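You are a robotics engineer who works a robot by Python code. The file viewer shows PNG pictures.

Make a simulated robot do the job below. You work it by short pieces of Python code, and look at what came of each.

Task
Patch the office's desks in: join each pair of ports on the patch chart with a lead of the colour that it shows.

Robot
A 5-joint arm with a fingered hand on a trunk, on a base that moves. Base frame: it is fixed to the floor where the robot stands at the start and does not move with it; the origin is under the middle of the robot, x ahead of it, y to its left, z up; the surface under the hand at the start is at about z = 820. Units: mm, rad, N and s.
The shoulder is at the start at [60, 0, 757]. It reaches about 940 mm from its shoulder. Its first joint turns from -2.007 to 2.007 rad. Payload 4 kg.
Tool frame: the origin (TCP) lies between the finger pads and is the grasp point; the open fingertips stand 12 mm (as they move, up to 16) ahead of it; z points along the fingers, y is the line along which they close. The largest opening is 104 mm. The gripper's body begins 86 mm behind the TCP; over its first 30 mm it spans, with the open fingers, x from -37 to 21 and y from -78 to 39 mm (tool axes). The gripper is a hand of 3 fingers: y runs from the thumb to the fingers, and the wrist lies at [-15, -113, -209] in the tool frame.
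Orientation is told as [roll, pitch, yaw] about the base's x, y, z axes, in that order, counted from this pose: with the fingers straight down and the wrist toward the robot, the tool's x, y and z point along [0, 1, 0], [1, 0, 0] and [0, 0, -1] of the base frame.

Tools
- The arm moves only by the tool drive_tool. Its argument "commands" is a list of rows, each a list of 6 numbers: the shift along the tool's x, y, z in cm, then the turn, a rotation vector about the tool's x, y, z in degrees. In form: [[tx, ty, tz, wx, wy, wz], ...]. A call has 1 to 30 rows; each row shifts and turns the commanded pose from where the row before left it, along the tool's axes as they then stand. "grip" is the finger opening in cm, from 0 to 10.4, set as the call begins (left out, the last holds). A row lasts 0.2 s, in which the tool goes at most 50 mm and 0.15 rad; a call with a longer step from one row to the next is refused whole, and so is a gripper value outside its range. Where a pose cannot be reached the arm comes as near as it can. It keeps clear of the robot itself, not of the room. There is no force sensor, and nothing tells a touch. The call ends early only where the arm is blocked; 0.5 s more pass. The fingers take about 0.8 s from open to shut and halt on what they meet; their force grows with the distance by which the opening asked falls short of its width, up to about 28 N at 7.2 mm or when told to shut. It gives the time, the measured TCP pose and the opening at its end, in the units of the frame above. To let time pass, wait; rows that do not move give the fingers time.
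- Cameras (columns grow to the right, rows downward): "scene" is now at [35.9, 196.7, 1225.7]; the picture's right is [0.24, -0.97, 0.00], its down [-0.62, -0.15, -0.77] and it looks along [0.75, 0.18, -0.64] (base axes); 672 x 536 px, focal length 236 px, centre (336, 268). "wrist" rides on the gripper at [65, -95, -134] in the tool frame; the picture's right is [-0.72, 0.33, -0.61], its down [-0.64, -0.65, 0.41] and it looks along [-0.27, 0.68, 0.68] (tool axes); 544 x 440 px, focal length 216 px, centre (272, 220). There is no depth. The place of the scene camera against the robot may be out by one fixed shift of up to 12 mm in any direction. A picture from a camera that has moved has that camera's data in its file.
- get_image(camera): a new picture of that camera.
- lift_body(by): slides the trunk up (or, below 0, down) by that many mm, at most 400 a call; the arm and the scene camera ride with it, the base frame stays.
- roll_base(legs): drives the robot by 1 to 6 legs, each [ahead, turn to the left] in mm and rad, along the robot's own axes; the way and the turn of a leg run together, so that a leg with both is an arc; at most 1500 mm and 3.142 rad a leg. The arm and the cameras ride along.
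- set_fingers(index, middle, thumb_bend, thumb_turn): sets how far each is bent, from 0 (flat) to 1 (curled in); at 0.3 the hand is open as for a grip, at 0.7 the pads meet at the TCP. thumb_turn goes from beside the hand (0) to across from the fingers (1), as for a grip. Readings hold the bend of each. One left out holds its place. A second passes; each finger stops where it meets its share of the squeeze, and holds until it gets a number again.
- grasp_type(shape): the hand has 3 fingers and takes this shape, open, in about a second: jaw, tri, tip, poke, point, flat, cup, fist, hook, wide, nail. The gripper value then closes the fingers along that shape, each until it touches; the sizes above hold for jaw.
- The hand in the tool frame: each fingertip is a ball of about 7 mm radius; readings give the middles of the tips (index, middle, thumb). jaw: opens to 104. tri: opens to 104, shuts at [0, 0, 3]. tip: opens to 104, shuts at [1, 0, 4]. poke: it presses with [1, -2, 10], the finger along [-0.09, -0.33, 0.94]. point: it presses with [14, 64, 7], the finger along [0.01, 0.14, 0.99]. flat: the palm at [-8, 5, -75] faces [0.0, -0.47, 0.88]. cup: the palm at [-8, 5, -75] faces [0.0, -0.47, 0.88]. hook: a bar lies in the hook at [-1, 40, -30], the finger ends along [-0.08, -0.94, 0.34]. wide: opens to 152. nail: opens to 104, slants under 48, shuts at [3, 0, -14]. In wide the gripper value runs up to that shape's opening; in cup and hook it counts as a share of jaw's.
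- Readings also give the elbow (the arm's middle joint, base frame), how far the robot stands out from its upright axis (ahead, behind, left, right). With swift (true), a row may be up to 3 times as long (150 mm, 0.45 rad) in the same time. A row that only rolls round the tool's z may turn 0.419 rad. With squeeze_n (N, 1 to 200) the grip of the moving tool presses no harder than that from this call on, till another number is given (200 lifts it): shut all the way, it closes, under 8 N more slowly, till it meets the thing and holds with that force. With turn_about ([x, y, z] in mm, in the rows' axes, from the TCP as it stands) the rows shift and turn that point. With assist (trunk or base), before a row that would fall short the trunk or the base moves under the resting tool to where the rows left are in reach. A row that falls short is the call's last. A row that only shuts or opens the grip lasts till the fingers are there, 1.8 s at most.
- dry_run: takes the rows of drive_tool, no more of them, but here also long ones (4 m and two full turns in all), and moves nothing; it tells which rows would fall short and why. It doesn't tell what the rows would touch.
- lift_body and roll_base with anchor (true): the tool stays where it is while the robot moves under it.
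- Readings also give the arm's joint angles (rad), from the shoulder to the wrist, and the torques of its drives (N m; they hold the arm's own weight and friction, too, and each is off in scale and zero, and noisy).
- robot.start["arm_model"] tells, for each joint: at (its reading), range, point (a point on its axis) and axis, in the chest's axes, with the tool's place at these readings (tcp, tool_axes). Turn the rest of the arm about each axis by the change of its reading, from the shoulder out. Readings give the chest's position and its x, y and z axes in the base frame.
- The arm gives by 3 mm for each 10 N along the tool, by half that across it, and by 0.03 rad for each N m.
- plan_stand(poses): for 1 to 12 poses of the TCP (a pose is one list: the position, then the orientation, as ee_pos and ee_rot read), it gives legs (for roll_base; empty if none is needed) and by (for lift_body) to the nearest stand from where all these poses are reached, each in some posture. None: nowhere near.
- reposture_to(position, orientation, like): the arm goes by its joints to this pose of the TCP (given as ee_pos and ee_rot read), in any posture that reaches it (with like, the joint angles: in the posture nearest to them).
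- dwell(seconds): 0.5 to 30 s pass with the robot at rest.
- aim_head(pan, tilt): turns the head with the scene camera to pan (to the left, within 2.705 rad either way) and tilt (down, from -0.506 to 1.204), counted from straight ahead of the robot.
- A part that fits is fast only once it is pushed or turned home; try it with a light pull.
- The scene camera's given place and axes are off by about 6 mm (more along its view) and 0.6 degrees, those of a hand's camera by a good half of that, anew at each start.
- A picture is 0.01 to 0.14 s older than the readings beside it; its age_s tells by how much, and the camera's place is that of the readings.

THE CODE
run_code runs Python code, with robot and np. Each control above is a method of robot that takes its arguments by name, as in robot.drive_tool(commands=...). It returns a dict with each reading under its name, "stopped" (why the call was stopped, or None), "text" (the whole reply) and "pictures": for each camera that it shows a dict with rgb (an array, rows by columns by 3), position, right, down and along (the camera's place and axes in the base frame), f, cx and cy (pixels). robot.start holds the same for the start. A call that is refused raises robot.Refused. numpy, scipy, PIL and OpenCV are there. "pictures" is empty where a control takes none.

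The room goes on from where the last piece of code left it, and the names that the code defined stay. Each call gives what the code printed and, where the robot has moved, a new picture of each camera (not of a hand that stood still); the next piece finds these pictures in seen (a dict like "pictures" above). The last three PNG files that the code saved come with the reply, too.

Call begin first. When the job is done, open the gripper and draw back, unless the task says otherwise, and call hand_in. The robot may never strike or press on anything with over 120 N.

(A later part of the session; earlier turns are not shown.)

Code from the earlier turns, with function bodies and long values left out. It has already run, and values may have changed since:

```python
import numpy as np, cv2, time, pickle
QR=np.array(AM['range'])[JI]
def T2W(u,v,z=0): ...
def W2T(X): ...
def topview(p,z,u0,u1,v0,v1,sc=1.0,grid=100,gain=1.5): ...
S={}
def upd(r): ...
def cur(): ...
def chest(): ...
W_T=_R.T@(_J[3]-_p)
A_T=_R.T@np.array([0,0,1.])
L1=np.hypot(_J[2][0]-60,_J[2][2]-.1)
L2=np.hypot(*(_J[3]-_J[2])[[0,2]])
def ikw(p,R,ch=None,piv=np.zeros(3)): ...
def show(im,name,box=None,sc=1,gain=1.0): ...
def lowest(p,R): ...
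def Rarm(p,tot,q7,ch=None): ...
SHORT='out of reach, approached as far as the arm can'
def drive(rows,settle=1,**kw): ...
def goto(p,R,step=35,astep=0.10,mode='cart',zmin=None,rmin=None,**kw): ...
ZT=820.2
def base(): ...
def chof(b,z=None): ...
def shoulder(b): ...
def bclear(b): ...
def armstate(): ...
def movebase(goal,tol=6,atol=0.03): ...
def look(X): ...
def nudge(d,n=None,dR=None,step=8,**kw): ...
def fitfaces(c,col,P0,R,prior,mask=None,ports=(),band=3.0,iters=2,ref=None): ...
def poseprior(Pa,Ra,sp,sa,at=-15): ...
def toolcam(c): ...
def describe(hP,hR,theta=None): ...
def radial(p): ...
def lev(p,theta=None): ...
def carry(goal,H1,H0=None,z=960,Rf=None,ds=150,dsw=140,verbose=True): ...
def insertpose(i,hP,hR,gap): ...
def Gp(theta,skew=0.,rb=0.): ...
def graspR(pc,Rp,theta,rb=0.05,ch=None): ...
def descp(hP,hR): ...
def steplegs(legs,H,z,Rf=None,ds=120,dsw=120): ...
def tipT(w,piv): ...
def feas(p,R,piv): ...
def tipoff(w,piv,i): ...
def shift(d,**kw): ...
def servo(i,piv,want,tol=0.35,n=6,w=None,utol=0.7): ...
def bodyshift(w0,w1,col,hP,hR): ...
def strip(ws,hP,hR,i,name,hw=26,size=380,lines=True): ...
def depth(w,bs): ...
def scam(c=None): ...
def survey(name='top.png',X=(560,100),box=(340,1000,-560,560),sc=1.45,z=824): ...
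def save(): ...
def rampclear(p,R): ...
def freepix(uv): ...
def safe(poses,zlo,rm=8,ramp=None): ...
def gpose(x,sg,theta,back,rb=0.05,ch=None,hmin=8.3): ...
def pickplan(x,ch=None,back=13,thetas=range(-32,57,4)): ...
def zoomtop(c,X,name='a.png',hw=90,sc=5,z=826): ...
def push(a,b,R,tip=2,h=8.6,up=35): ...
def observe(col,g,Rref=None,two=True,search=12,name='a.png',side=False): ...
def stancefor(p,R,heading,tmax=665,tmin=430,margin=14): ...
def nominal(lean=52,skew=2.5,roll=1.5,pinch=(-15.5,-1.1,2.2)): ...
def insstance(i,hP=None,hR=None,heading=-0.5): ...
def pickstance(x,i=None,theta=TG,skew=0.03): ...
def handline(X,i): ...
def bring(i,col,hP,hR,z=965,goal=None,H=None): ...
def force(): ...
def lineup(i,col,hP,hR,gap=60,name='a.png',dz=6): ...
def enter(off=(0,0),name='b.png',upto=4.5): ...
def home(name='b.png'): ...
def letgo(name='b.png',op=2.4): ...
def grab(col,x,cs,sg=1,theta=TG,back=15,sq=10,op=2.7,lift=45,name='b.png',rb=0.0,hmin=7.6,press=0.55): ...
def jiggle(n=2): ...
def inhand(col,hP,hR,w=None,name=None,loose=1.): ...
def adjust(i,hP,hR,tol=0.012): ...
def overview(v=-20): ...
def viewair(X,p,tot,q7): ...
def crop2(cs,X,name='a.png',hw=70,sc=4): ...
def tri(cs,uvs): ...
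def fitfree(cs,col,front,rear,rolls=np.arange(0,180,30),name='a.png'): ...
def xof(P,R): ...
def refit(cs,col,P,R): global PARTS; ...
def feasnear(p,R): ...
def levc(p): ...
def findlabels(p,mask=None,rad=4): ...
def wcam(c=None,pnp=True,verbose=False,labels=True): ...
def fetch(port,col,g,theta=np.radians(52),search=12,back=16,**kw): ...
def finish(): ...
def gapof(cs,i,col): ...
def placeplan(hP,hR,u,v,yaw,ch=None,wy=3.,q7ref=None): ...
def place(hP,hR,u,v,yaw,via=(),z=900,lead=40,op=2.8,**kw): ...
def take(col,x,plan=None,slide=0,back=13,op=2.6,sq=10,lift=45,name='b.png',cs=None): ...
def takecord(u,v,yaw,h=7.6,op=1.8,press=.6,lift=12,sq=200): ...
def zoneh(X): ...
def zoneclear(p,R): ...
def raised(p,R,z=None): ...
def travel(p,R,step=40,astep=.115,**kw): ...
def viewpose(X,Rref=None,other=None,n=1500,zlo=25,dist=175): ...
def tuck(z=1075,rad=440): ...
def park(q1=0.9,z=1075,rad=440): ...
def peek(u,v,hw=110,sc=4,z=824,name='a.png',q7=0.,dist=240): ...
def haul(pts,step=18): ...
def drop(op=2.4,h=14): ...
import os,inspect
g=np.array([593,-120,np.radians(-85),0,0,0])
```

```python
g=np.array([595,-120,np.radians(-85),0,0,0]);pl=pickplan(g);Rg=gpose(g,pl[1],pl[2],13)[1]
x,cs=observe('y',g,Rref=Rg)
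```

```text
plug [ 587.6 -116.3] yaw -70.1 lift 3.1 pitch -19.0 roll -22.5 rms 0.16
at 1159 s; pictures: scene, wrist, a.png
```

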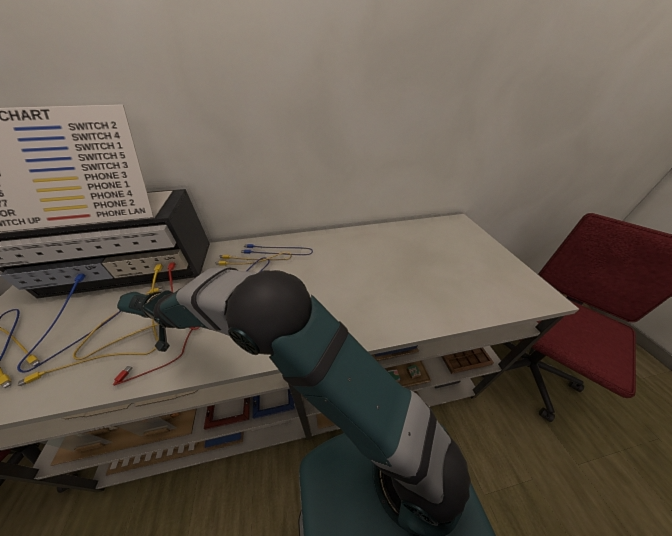

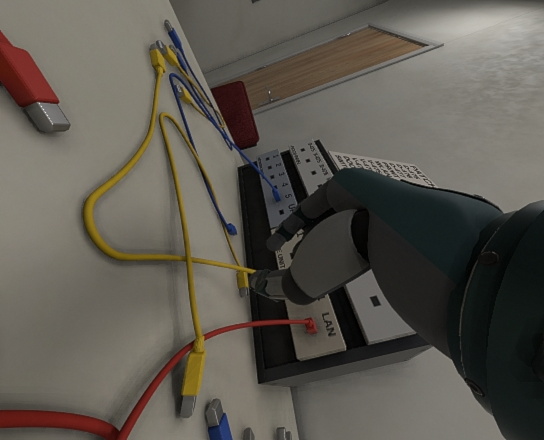

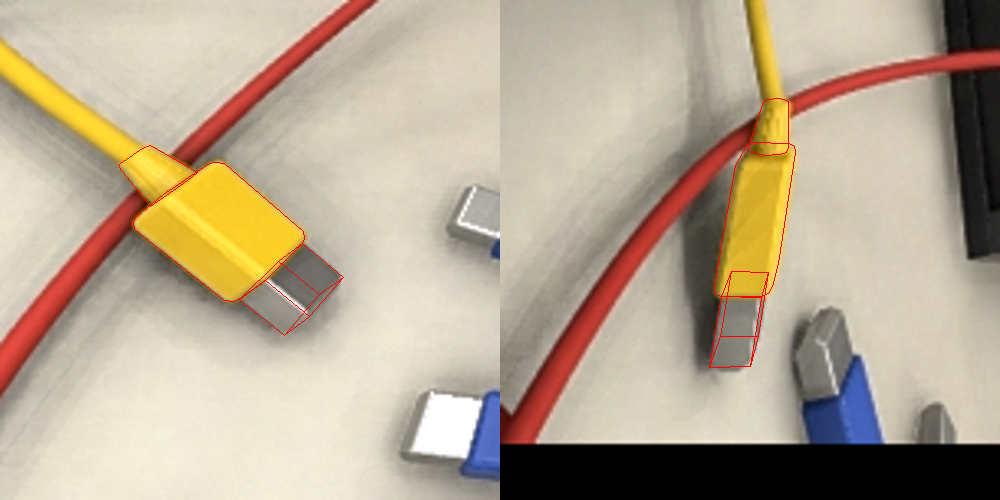

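```python
x2=x.copy();x2[5]=-0.1;print(pickplan(x2,back=11))
hP,hR=take('y',x2,back=11,sq=10,lift=60)
print(armstate(),W2T(cur()[0]))
```

```text
(np.float64(0.45219660206556256), -1, np.float64(0.0), np.float64(-0.05357306372371973))
take sg -1 lean 0 skew -3
off [-0.067 -0.645  0.181] wrist 0.0
opening 10.7
opening 10.7
(np.float64(2.546), np.float64(0.595)) [ 583.806 -108.459  899.5  ]
at 1170 s; pictures: scene, wrist, b.png
```

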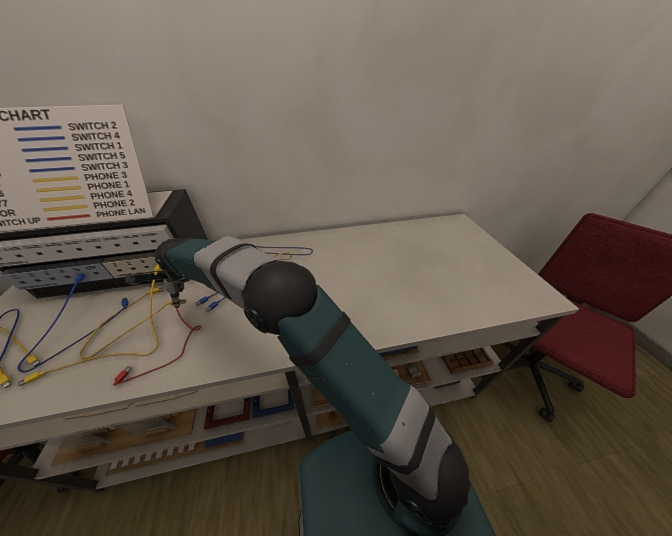

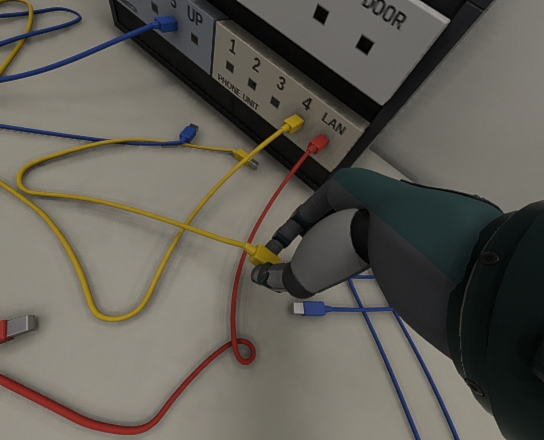

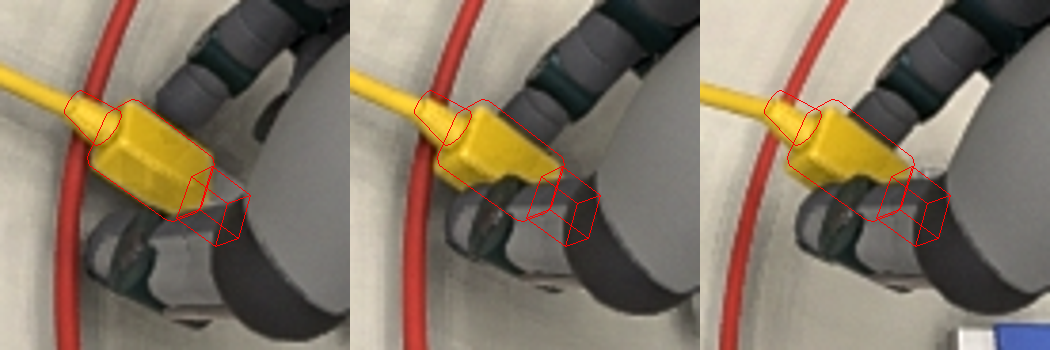

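```python
def trunk(z):
    d=z-chest()[0][2]
    while abs(d)>3:
        s_=float(np.clip(d,-390,390));upd(robot.lift_body(by=s_));d-=s_
haul([(560,-80,960),(530,-40,1020)])
w1=wcam();trunk(1120);w2=wcam();look(T2W(560,0,900));print(W2T(cur()[0]),S['opening'])
show(np.hstack([w1['rgb'],w2['rgb']]),'a.png',gain=1.4)
```

```text
[ 531.037  -37.96  1166.6  ] 11.6
at 1177 s; pictures: scene, wrist, a.png
```

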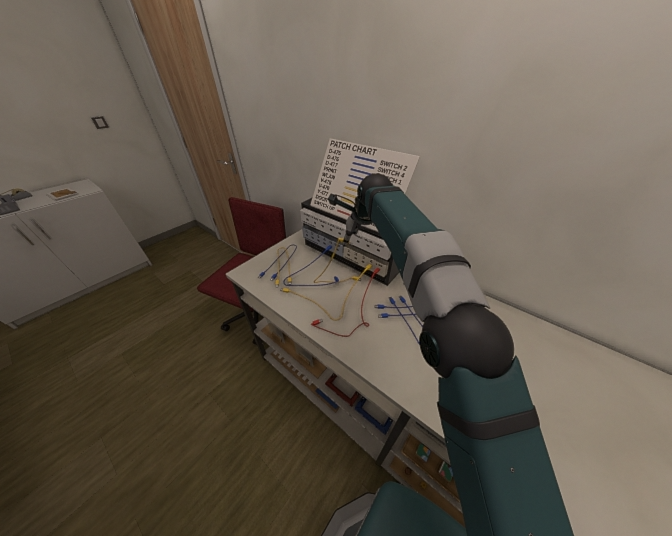

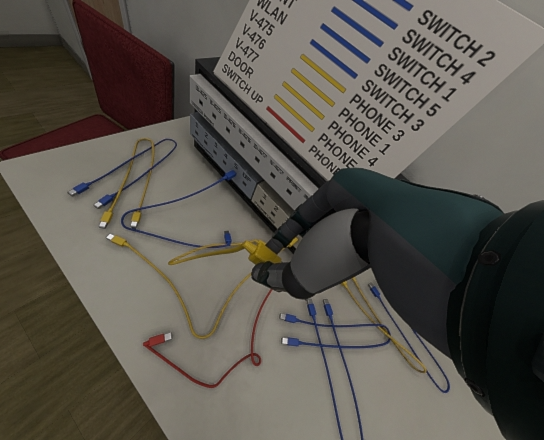

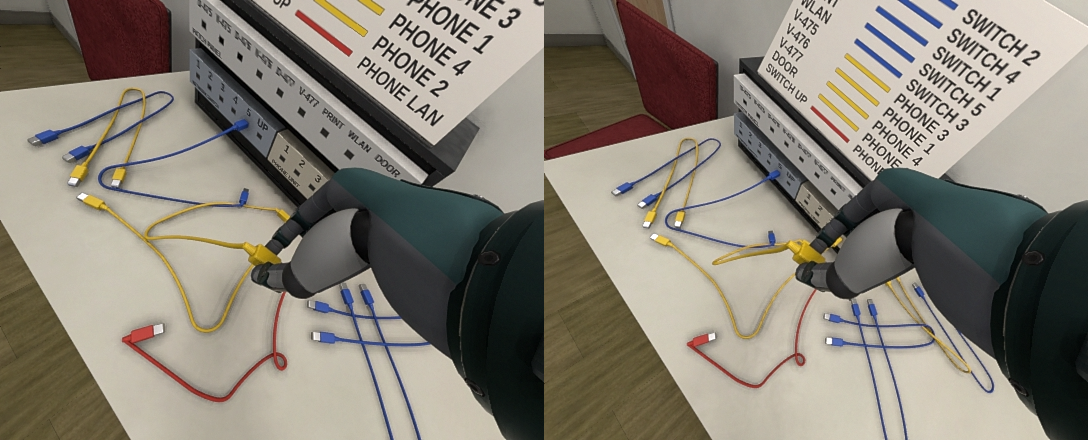

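```python
haul([(500,-20,1210)]);ws=[wcam()];trunk(1200);ws.append(wcam());trunk(1300);ws.append(wcam());look(T2W(520,0,1000));print(W2T(cur()[0]),S['opening'])
show(np.hstack([w['rgb'][100:400,80:400] for w in ws]),'a.png',sc=1.6,gain=1.4)
c=scam();crop2([c],T2W(520,0,1000),'b.png',hw=110,sc=4)
```

```text
[ 499.711  -19.165 1391.3  ] 10.5
at 1184 s; pictures: scene, wrist, a.png, b.png
```

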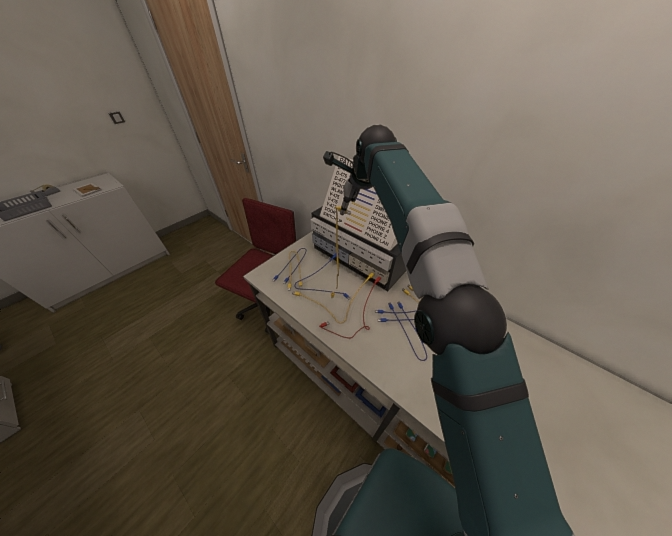

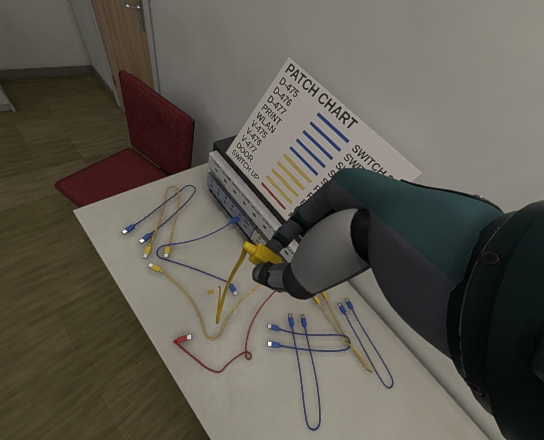

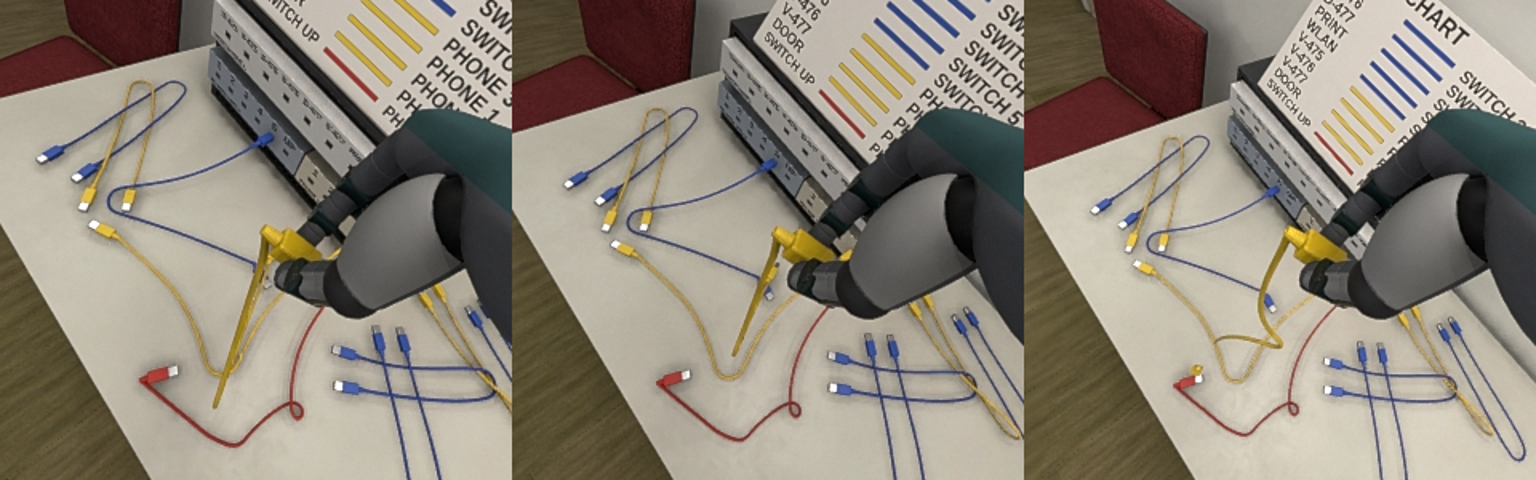

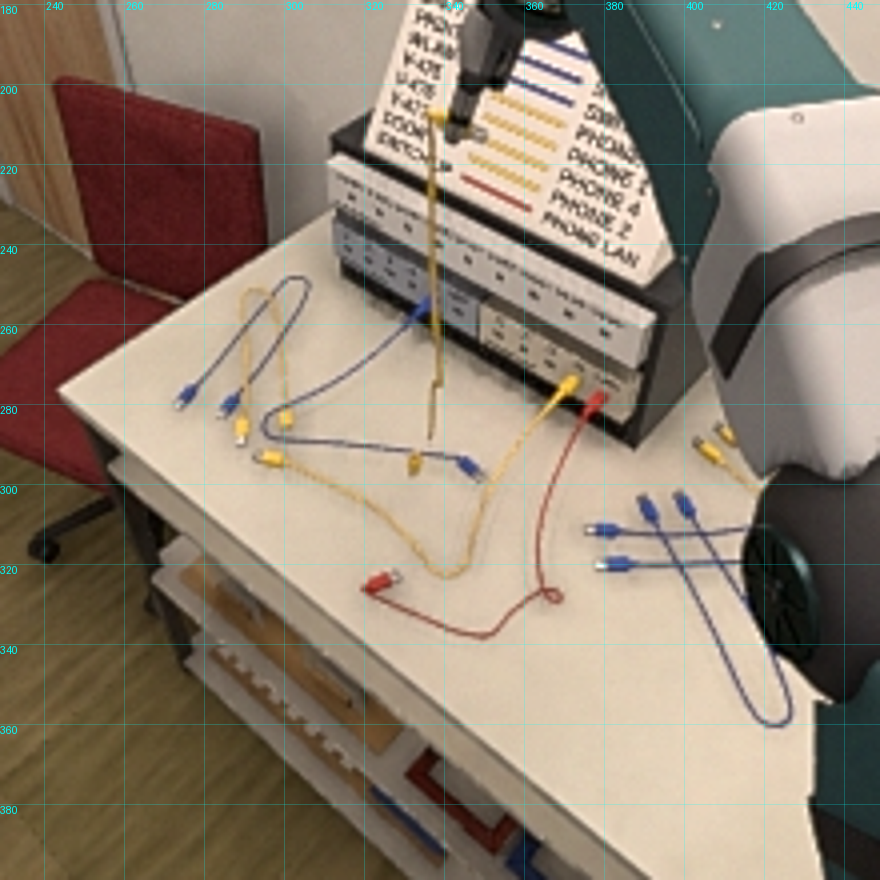

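```python
haul([(505,-110,1400),(505,-200,1400)],step=15)
# lower the trunk under the resting height by steps
def sinktrunk(z):
    while chest()[0][2]-z>5:
        d=min(45,chest()[0][2]-z);X=W2T(cur()[0]);haul([(X[0],X[1],X[2]+d)],step=20);trunk(chest()[0][2]-d)
sinktrunk(1150);upd(robot.dwell(seconds=3));look(T2W(505,-200,1000));c=scam();w=wcam();print(W2T(cur()[0]),chest()[0])
crop2([c,w],T2W(505,-190,860),'a.png',hw=60,sc=5)
```

```text
[ 503.045 -196.956 1399.4  ] [ 291.7 -549.5 1149.5]
at 1204 s; pictures: scene, wrist, a.png
```

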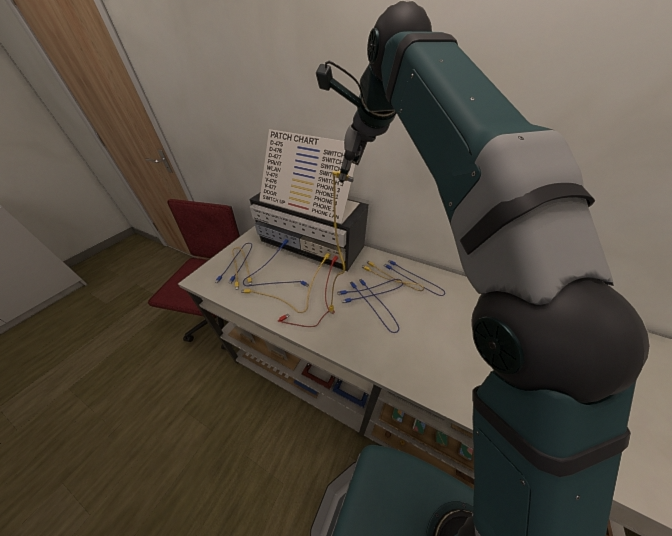

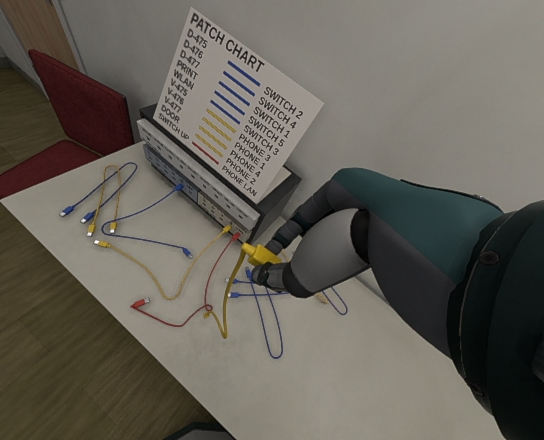

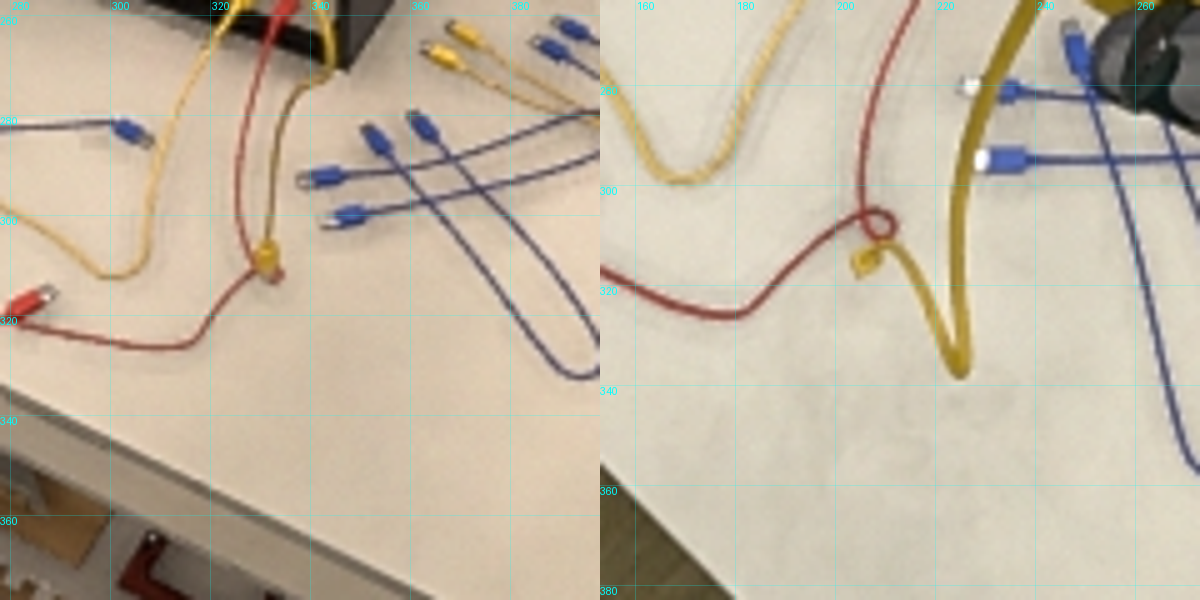

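```python
B=W2T(tri([c,w],[(331,308.5),(206,315.5)]));X=W2T(cur()[0]);print(B,X-B)
haul([(505,-250,1400)],step=12);zt=1400-(B[2]-ZT-28);print('touch at',zt)
haul([(505,-255,zt)],step=10)
ws=[wcam()]
haul([(503,-300,zt-30),(498,-400,zt-110)],step=14);ws.append(wcam())
haul([(490,-520,zt-220),(485,-640,zt-330)],step=16);ws.append(wcam())
show(np.hstack([w['rgb'] for w in ws]),'a.png',gain=1.4);print(W2T(cur()[0]),armstate())
```

```text
[ 502.64  -160.699  900.254] [  0.406 -36.257 499.146]
touch at 1347.945880002759
[ 484.332 -642.549 1018.   ] (np.float64(2.539), np.float64(0.602))
at 1218 s; pictures: scene, wrist, a.png
```

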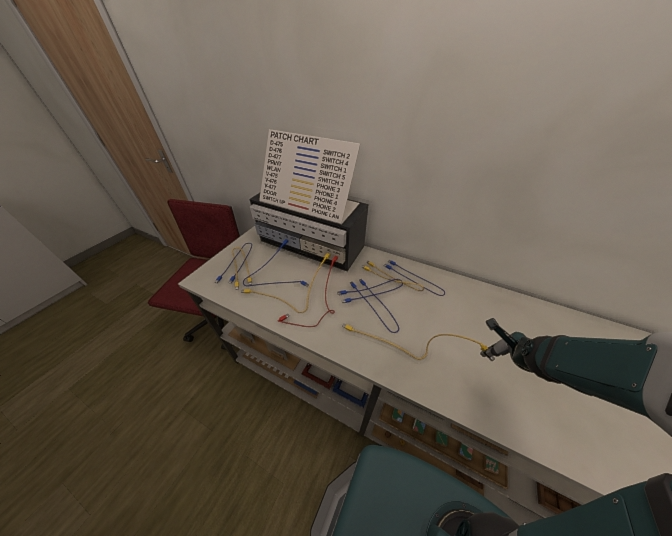

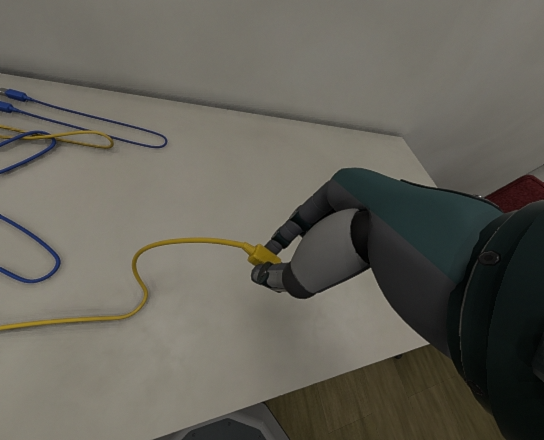

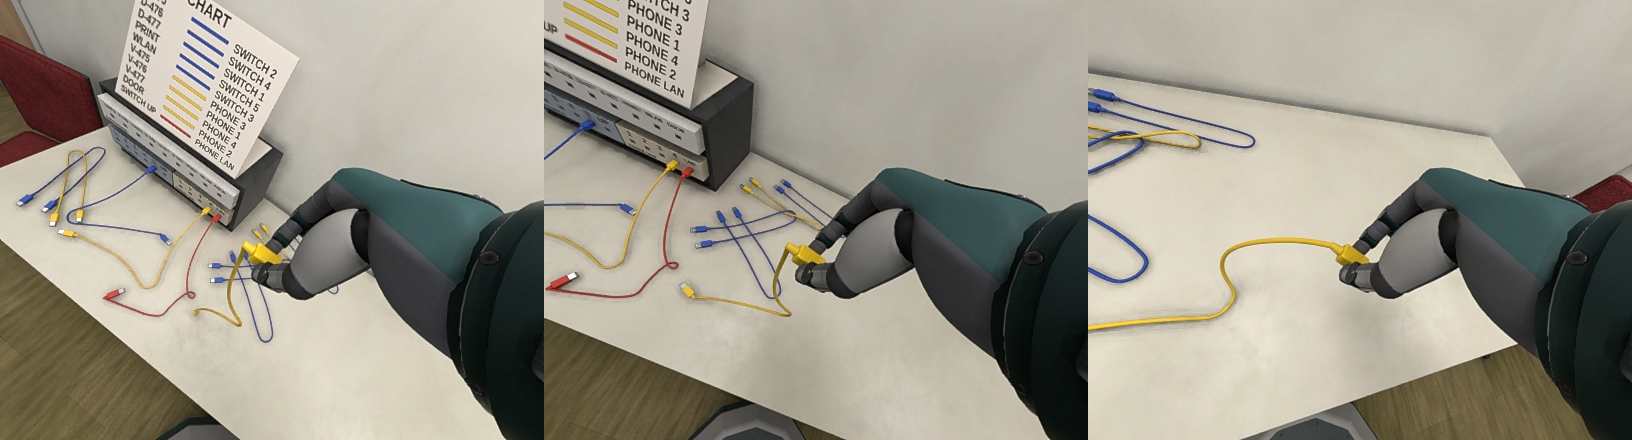

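```python
haul([(500,-680,900),(510,-690,860)],step=16);print(lowest(*cur()));drop(h=13)
tuck();trunk(975);c=overview(-20)
```

```text
(np.float64(846.2087211657143), 0)
at 1246 s; pictures: scene, wrist, top.png
```

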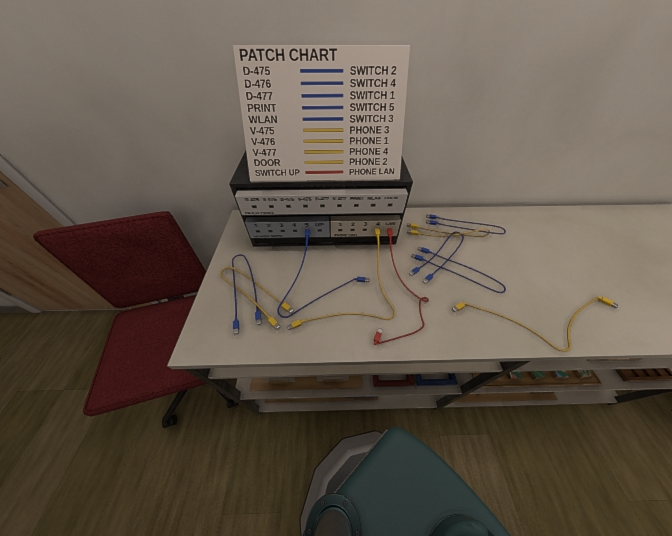

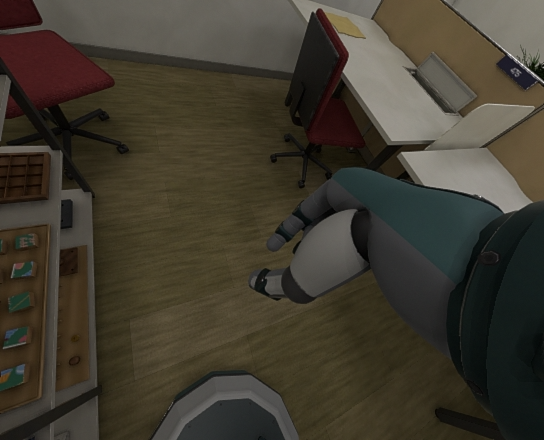

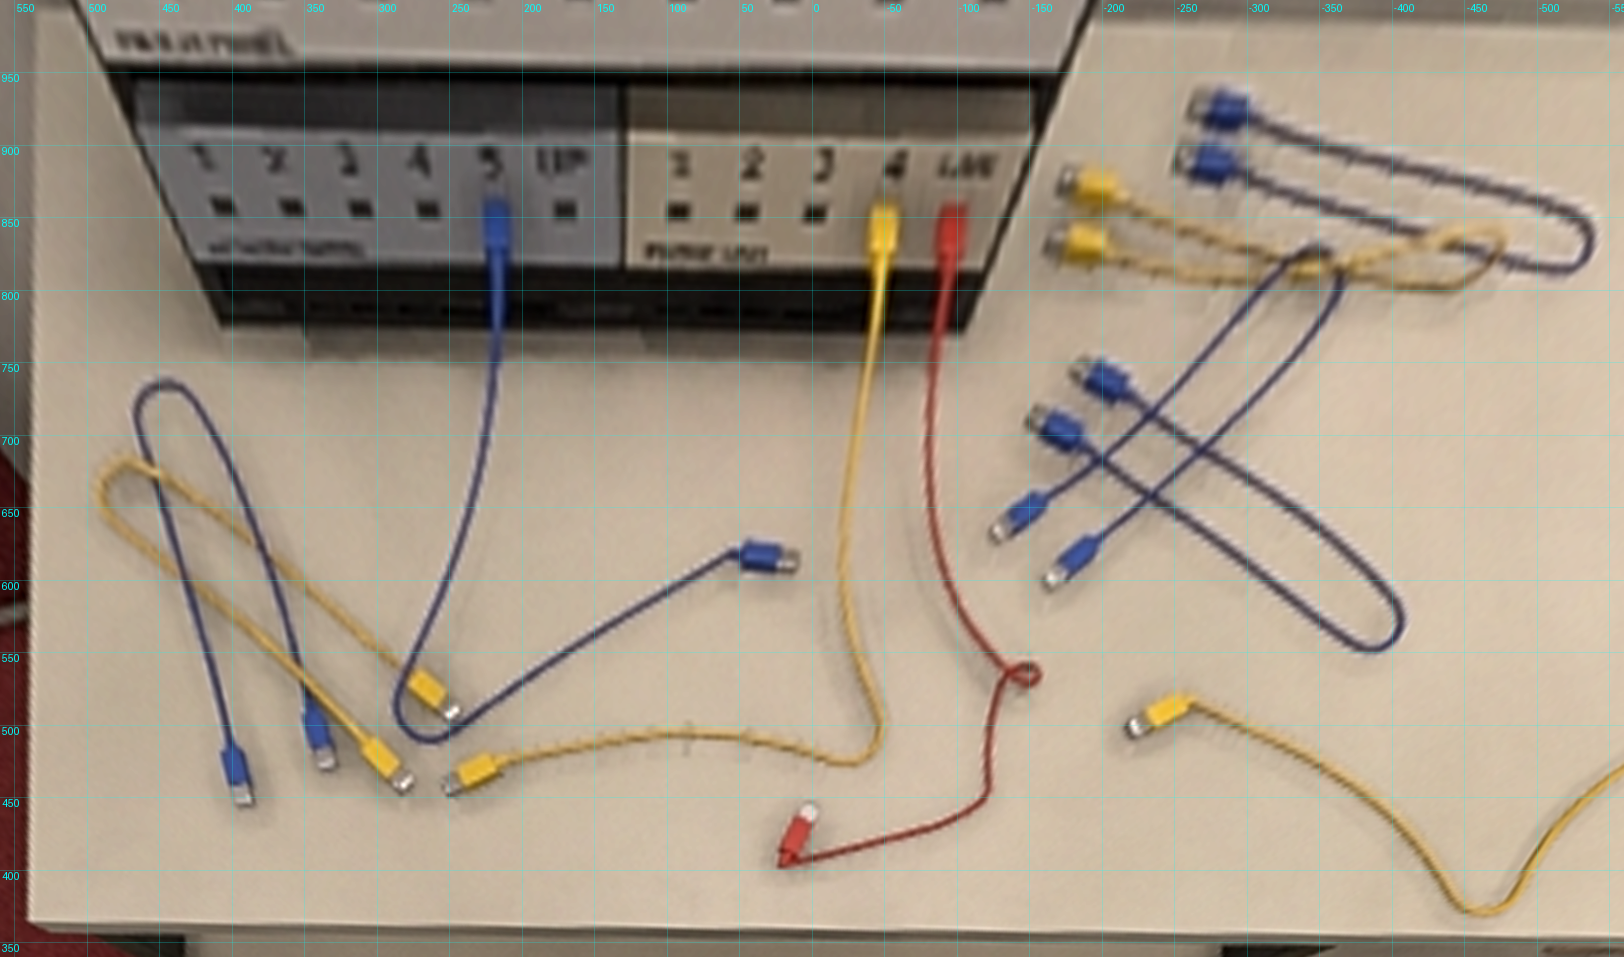

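```python
tuck();movebase(np.array([10,60,0.3]));w=peek(590,385,hw=170,sc=3)
```

```text
at 1257 s; pictures: scene, wrist, a.png
```

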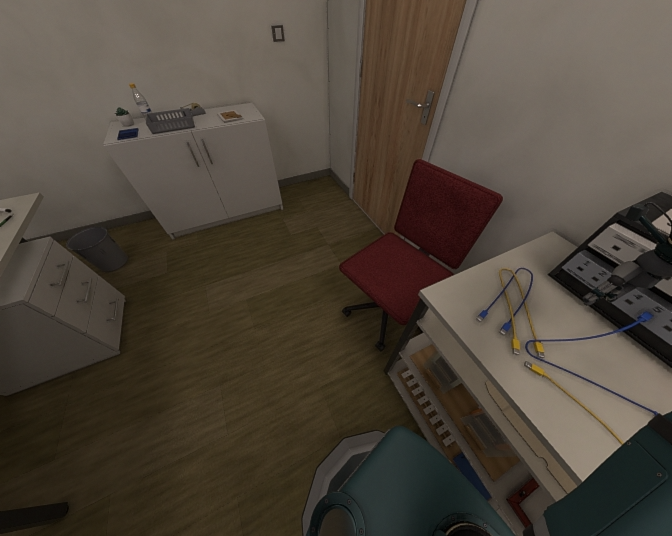

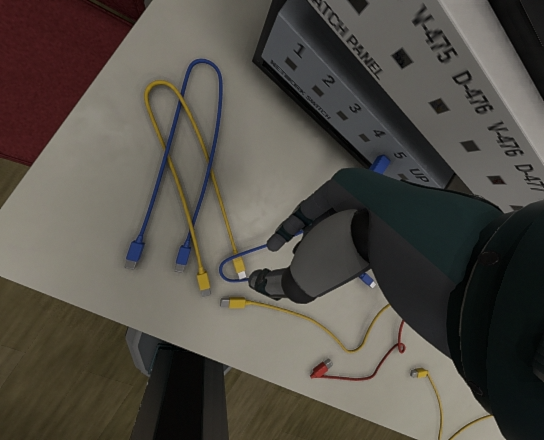

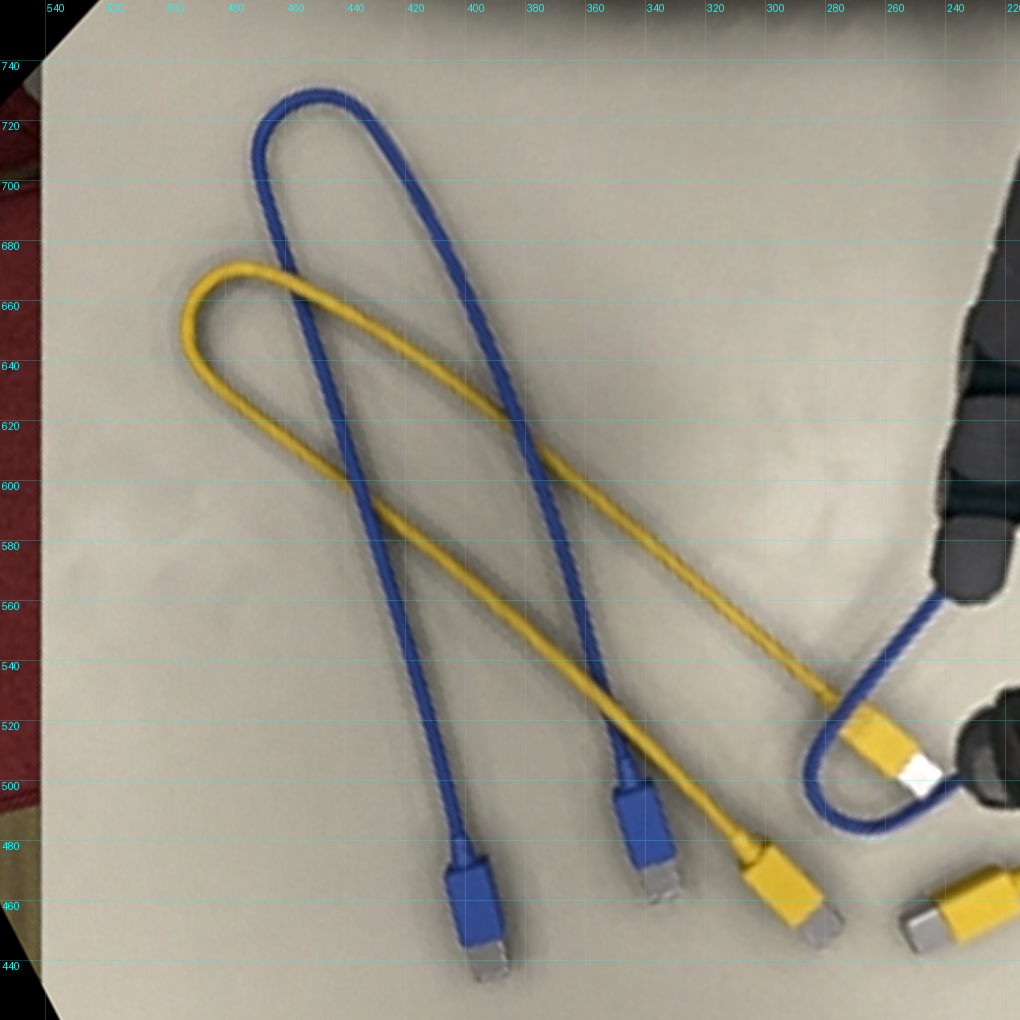

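```python
g=np.array([454,286,np.radians(-138),0,0,0]);pl=pickplan(g);Rg=gpose(g,pl[1],pl[2],13)[1]
x,cs=observe('y',g,Rref=Rg,two=False,search=6)
hP,hR=take('y',x,back=12,sq=10,lift=60);print(armstate())
haul([(480,300,950),(520,330,1040)]);w1=wcam();trunk(1075);w2=wcam();look(T2W(560,330,900))
show(np.hstack([w1['rgb'],w2['rgb']]),'a.png',gain=1.4)
```

```text
Traceback (most recent call last):
  File "code105", line 1, in <module>
    g=np.array([454,286,np.radians(-138),0,0,0]);pl=pickplan(g);Rg=gpose(g,pl[1],pl[2],13)[1]
                                                                           ~~^^^
TypeError: 'NoneType' object is not subscriptable
at 1257 s; pictures: none, as the robot has not moved
```

```python
def takestance(g,back=13,vs=None,prefer=None):
    b0=base();out=[]
    for v in (np.arange(g[1]-750,g[1]+751,50) if vs is None else vs):
        for u in(15,-60):
            for h in(-.6,0,.6):
                b=np.array([u,v,h])
                if bclear(b)<12 or v<-1000 or v>1050: continue
                e=np.array(g[:2])-shoulder(b)
                if not 470<np.linalg.norm(e)<800 or abs(np.arctan2(e[1],e[0])-h)>.9: continue
                pl=pickplan(g,chof(b),back=back,thetas=range(-24,57,8))
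                if pl: out.append((pl[0]+np.linalg.norm(b[:2]-b0[:2])/1500+abs(h-b0[2])*.1+(0 if prefer is None else abs(v-prefer)/800),b,pl))
    out.sort(key=lambda o:o[0]);return out[0][1],out[0][2]
print(base(),chest()[0]);t0=time.time();print(takestance(g),time.time()-t0)
for th in(-20,0,20):
    p,R,sk=gpose(g,-1,np.radians(th),13);print(th,sk,ikw(p,R)[:2],ikw(p,R)[3],ikw(p+[0,0,50],R)[1])
```

```text
[13.347 57.712  0.273] [-13.4  57.7 973.7]
(array([-60., 436.,   0.]), (np.float64(0.14489554830201656), -1, np.float64(0.4188790204786391), np.float64(0.0008159247170027584))) 1.9051785469055176
-20 1.8518827455113591 (array([-0.26 ,  0.155,  2.385, -0.129, -0.618]), True) 3.5827724589281304e-05 True
0 1.386810799015466 (array([-0.213,  0.167,  2.333, -0.015, -0.08 ]), True) 4.273274993565408e-05 True
20 0.9101155754888142 (array([-0.172,  0.154,  2.427, -0.175,  0.472]), True) 4.014700482000069e-05 True
at 1257 s; pictures: none, as the robot has not moved
```

```python
def gettake(col,g,back=12,sq=10,lift=60,two=False,search=8,prefer=None,b=None,**kw):
    g=np.r_[g,np.zeros(6-len(g))];pl=pickplan(g,back=back)
    if b is not None or pl is None or abs(pl[3])>.12 or prefer is not None:
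        if b is None: b,_=takestance(g,back,prefer=prefer)
        print('stand',b);tuck();movebase(b);pl=pickplan(g,back=back)
    x,cs=observe(col,g,Rref=gpose(g,pl[1],pl[2],back)[1],two=two,search=search);x[5]*=.3
    return take(col,x,back=back,sq=sq,lift=lift,**kw)
hP,hR=gettake('y',g,b=np.array([-60,400,0.]));print(armstate())
haul([(480,300,950),(520,330,1040)]);w1=wcam();trunk(1075);w2=wcam();look(T2W(560,330,900))
show(np.hstack([w1['rgb'],w2['rgb']]),'c.png',gain=1.4)
```

```text
stand [-60. 400.   0.]
plug [458.2 286.9] yaw -138.8 lift 0.0 pitch 0.0 roll 0.0 rms 0.09
take sg -1 lean 28 skew 1
off [ 0.181 -0.348  0.911] wrist 0.35
opening 13.1
opening 13.1
(np.float64(2.349), np.float64(0.724))
at 1291 s; pictures: scene, wrist, a.png, b.png, c.png
```

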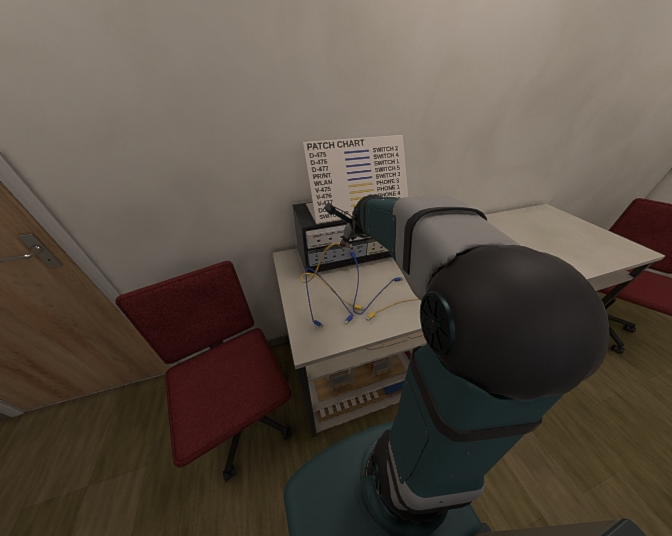

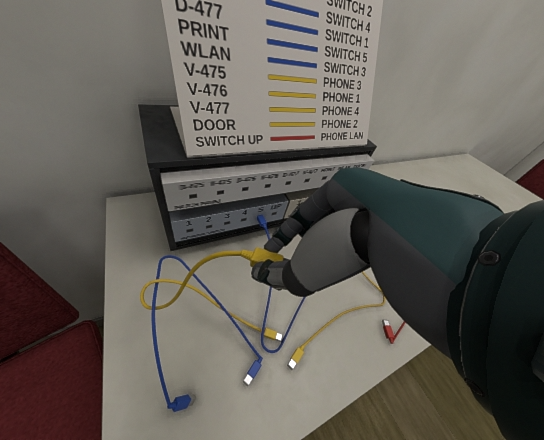

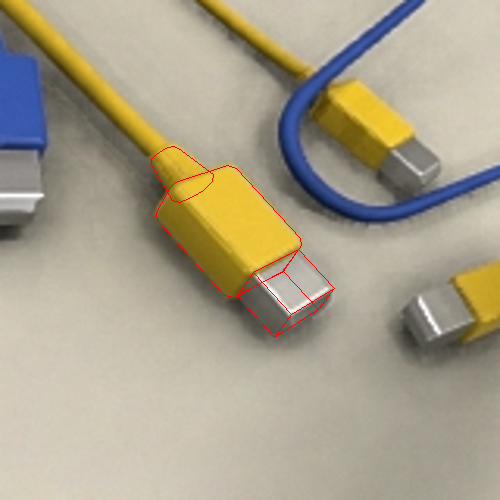

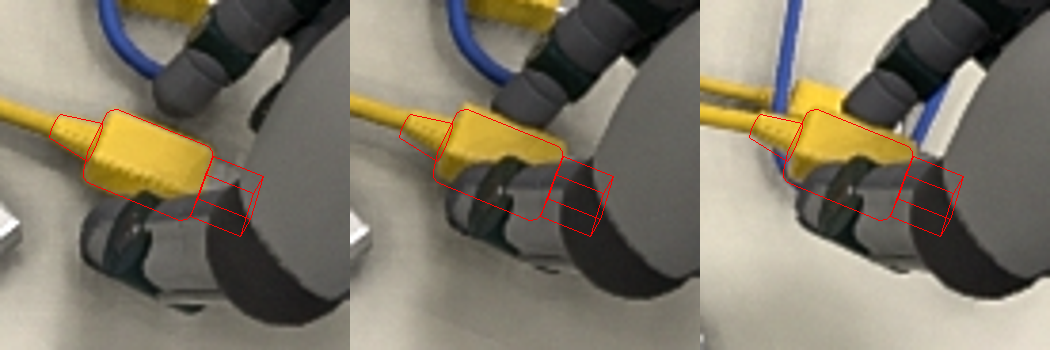

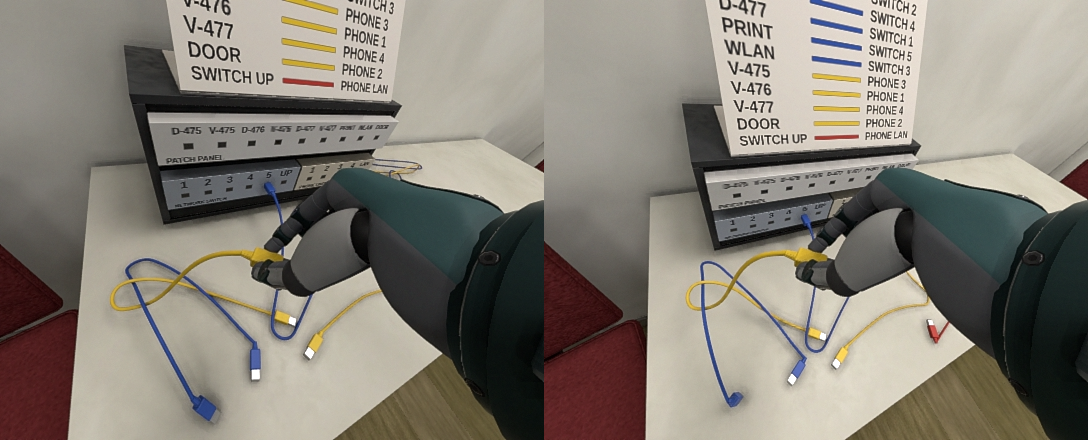

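```python
haul([(470,320,1170),(430,310,1190)],step=12);w1=wcam();trunk(1135);w2=wcam();look(T2W(520,380,900))
show(np.hstack([w1['rgb'],w2['rgb']]),'c.png',gain=1.4)
```

```text
Traceback (most recent call last):
  File "code108", line 1, in <module>
    haul([(470,320,1170),(430,310,1190)],step=12);w1=wcam();trunk(1135);w2=wcam();look(T2W(520,380,900))
    ~~~~^^^^^^^^^^^^^^^^^^^^^^^^^^^^^^^^^^^^^^^^^
ValueError: target out of reach [ 0.33  -0.317  2.109  0.562  0.726]
at 1293 s; pictures: scene, wrist
```

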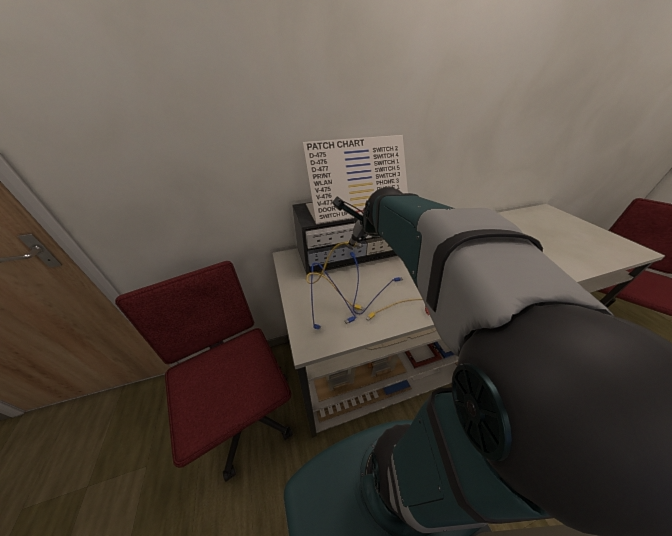

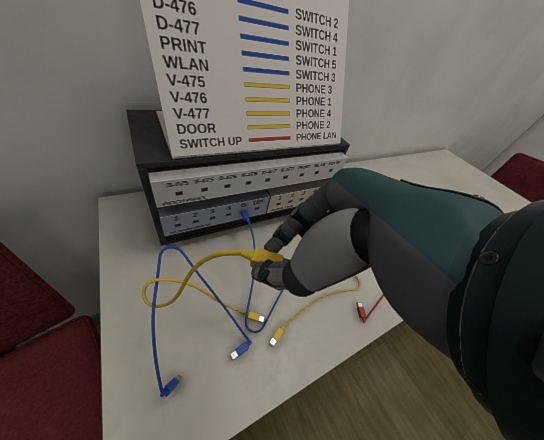

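```python
def fitR(P,tot,q7):
    for d in sorted(np.arange(-.9,.91,.05),key=abs):
        R=Rarm(P,tot+d,q7);q,ok,_,_=ikw(P,R)
        if ok and q[1]>-.27 and .3<q[2]<2.5 and abs(q[3])<1.9: return R
    raise ValueError('no attitude at %s'%W2T(P))
def haul(pts,step=18,tot=None,q7=None):
    t0,s0=armstate();tot=t0 if tot is None else tot;q7=s0 if q7 is None else q7
    for a in pts:
        P=T2W(*a);goto(P,fitR(P,tot,q7),step=step,settle=0,rmin=5)
    drive([])
trunk(1125);w1=wcam();haul([(430,310,1240)],step=12);w2=wcam();look(T2W(520,380,900))
show(np.hstack([w1['rgb'],w2['rgb']]),'c.png',gain=1.4)
```

```text
at 1297 s; pictures: scene, wrist, c.png
```

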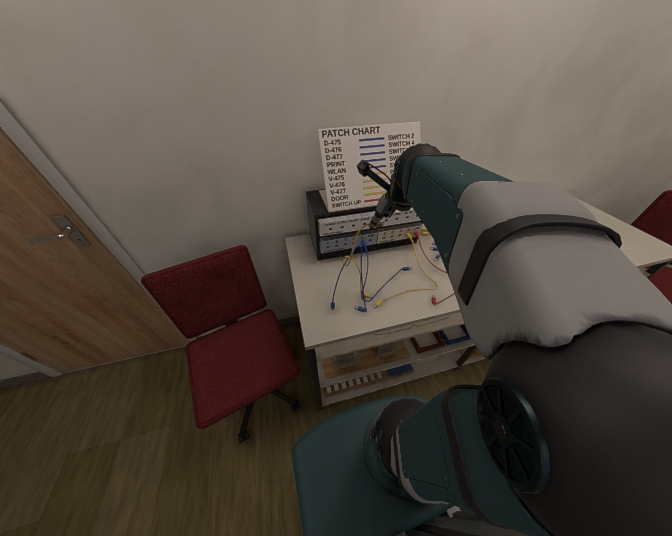

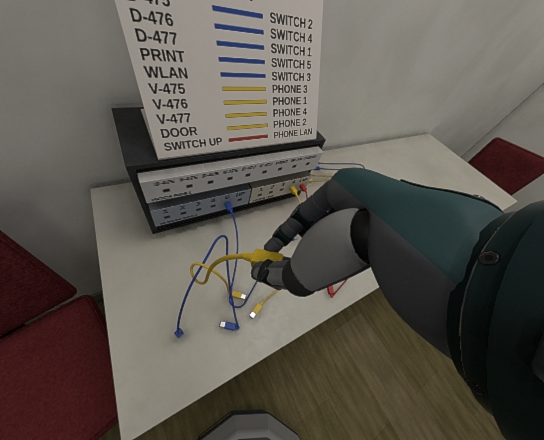

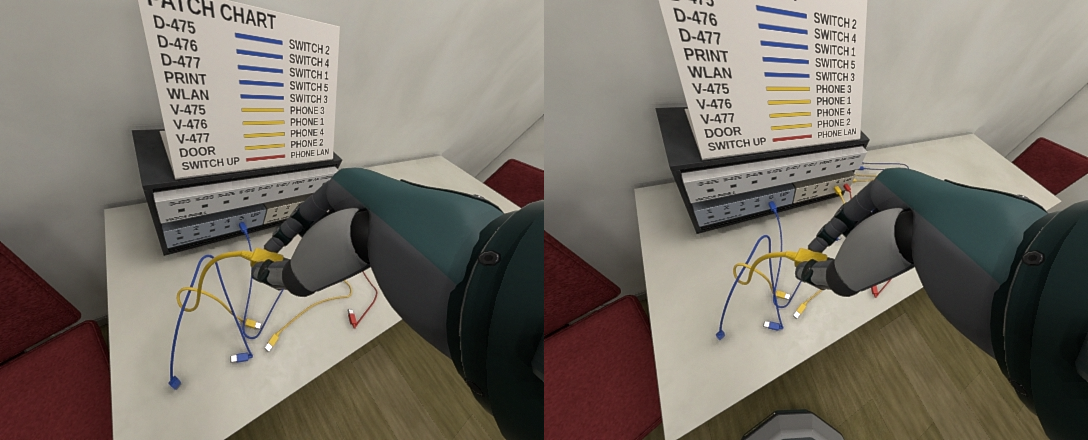

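```python
haul([(470,320,1180)],step=12);trunk(1020);haul([(450,320,1000),(425,330,930)],step=12);w=wcam();look(T2W(520,380,850));c=scam()
show(w,'c.png',sc=1.6,gain=1.4);topview(w,824,340,760,200,560,2.2,20,1.5).save('a.png');print(armstate())
```

```text
(np.float64(2.452), np.float64(0.723))
at 1309 s; pictures: scene, wrist, c.png, a.png
```

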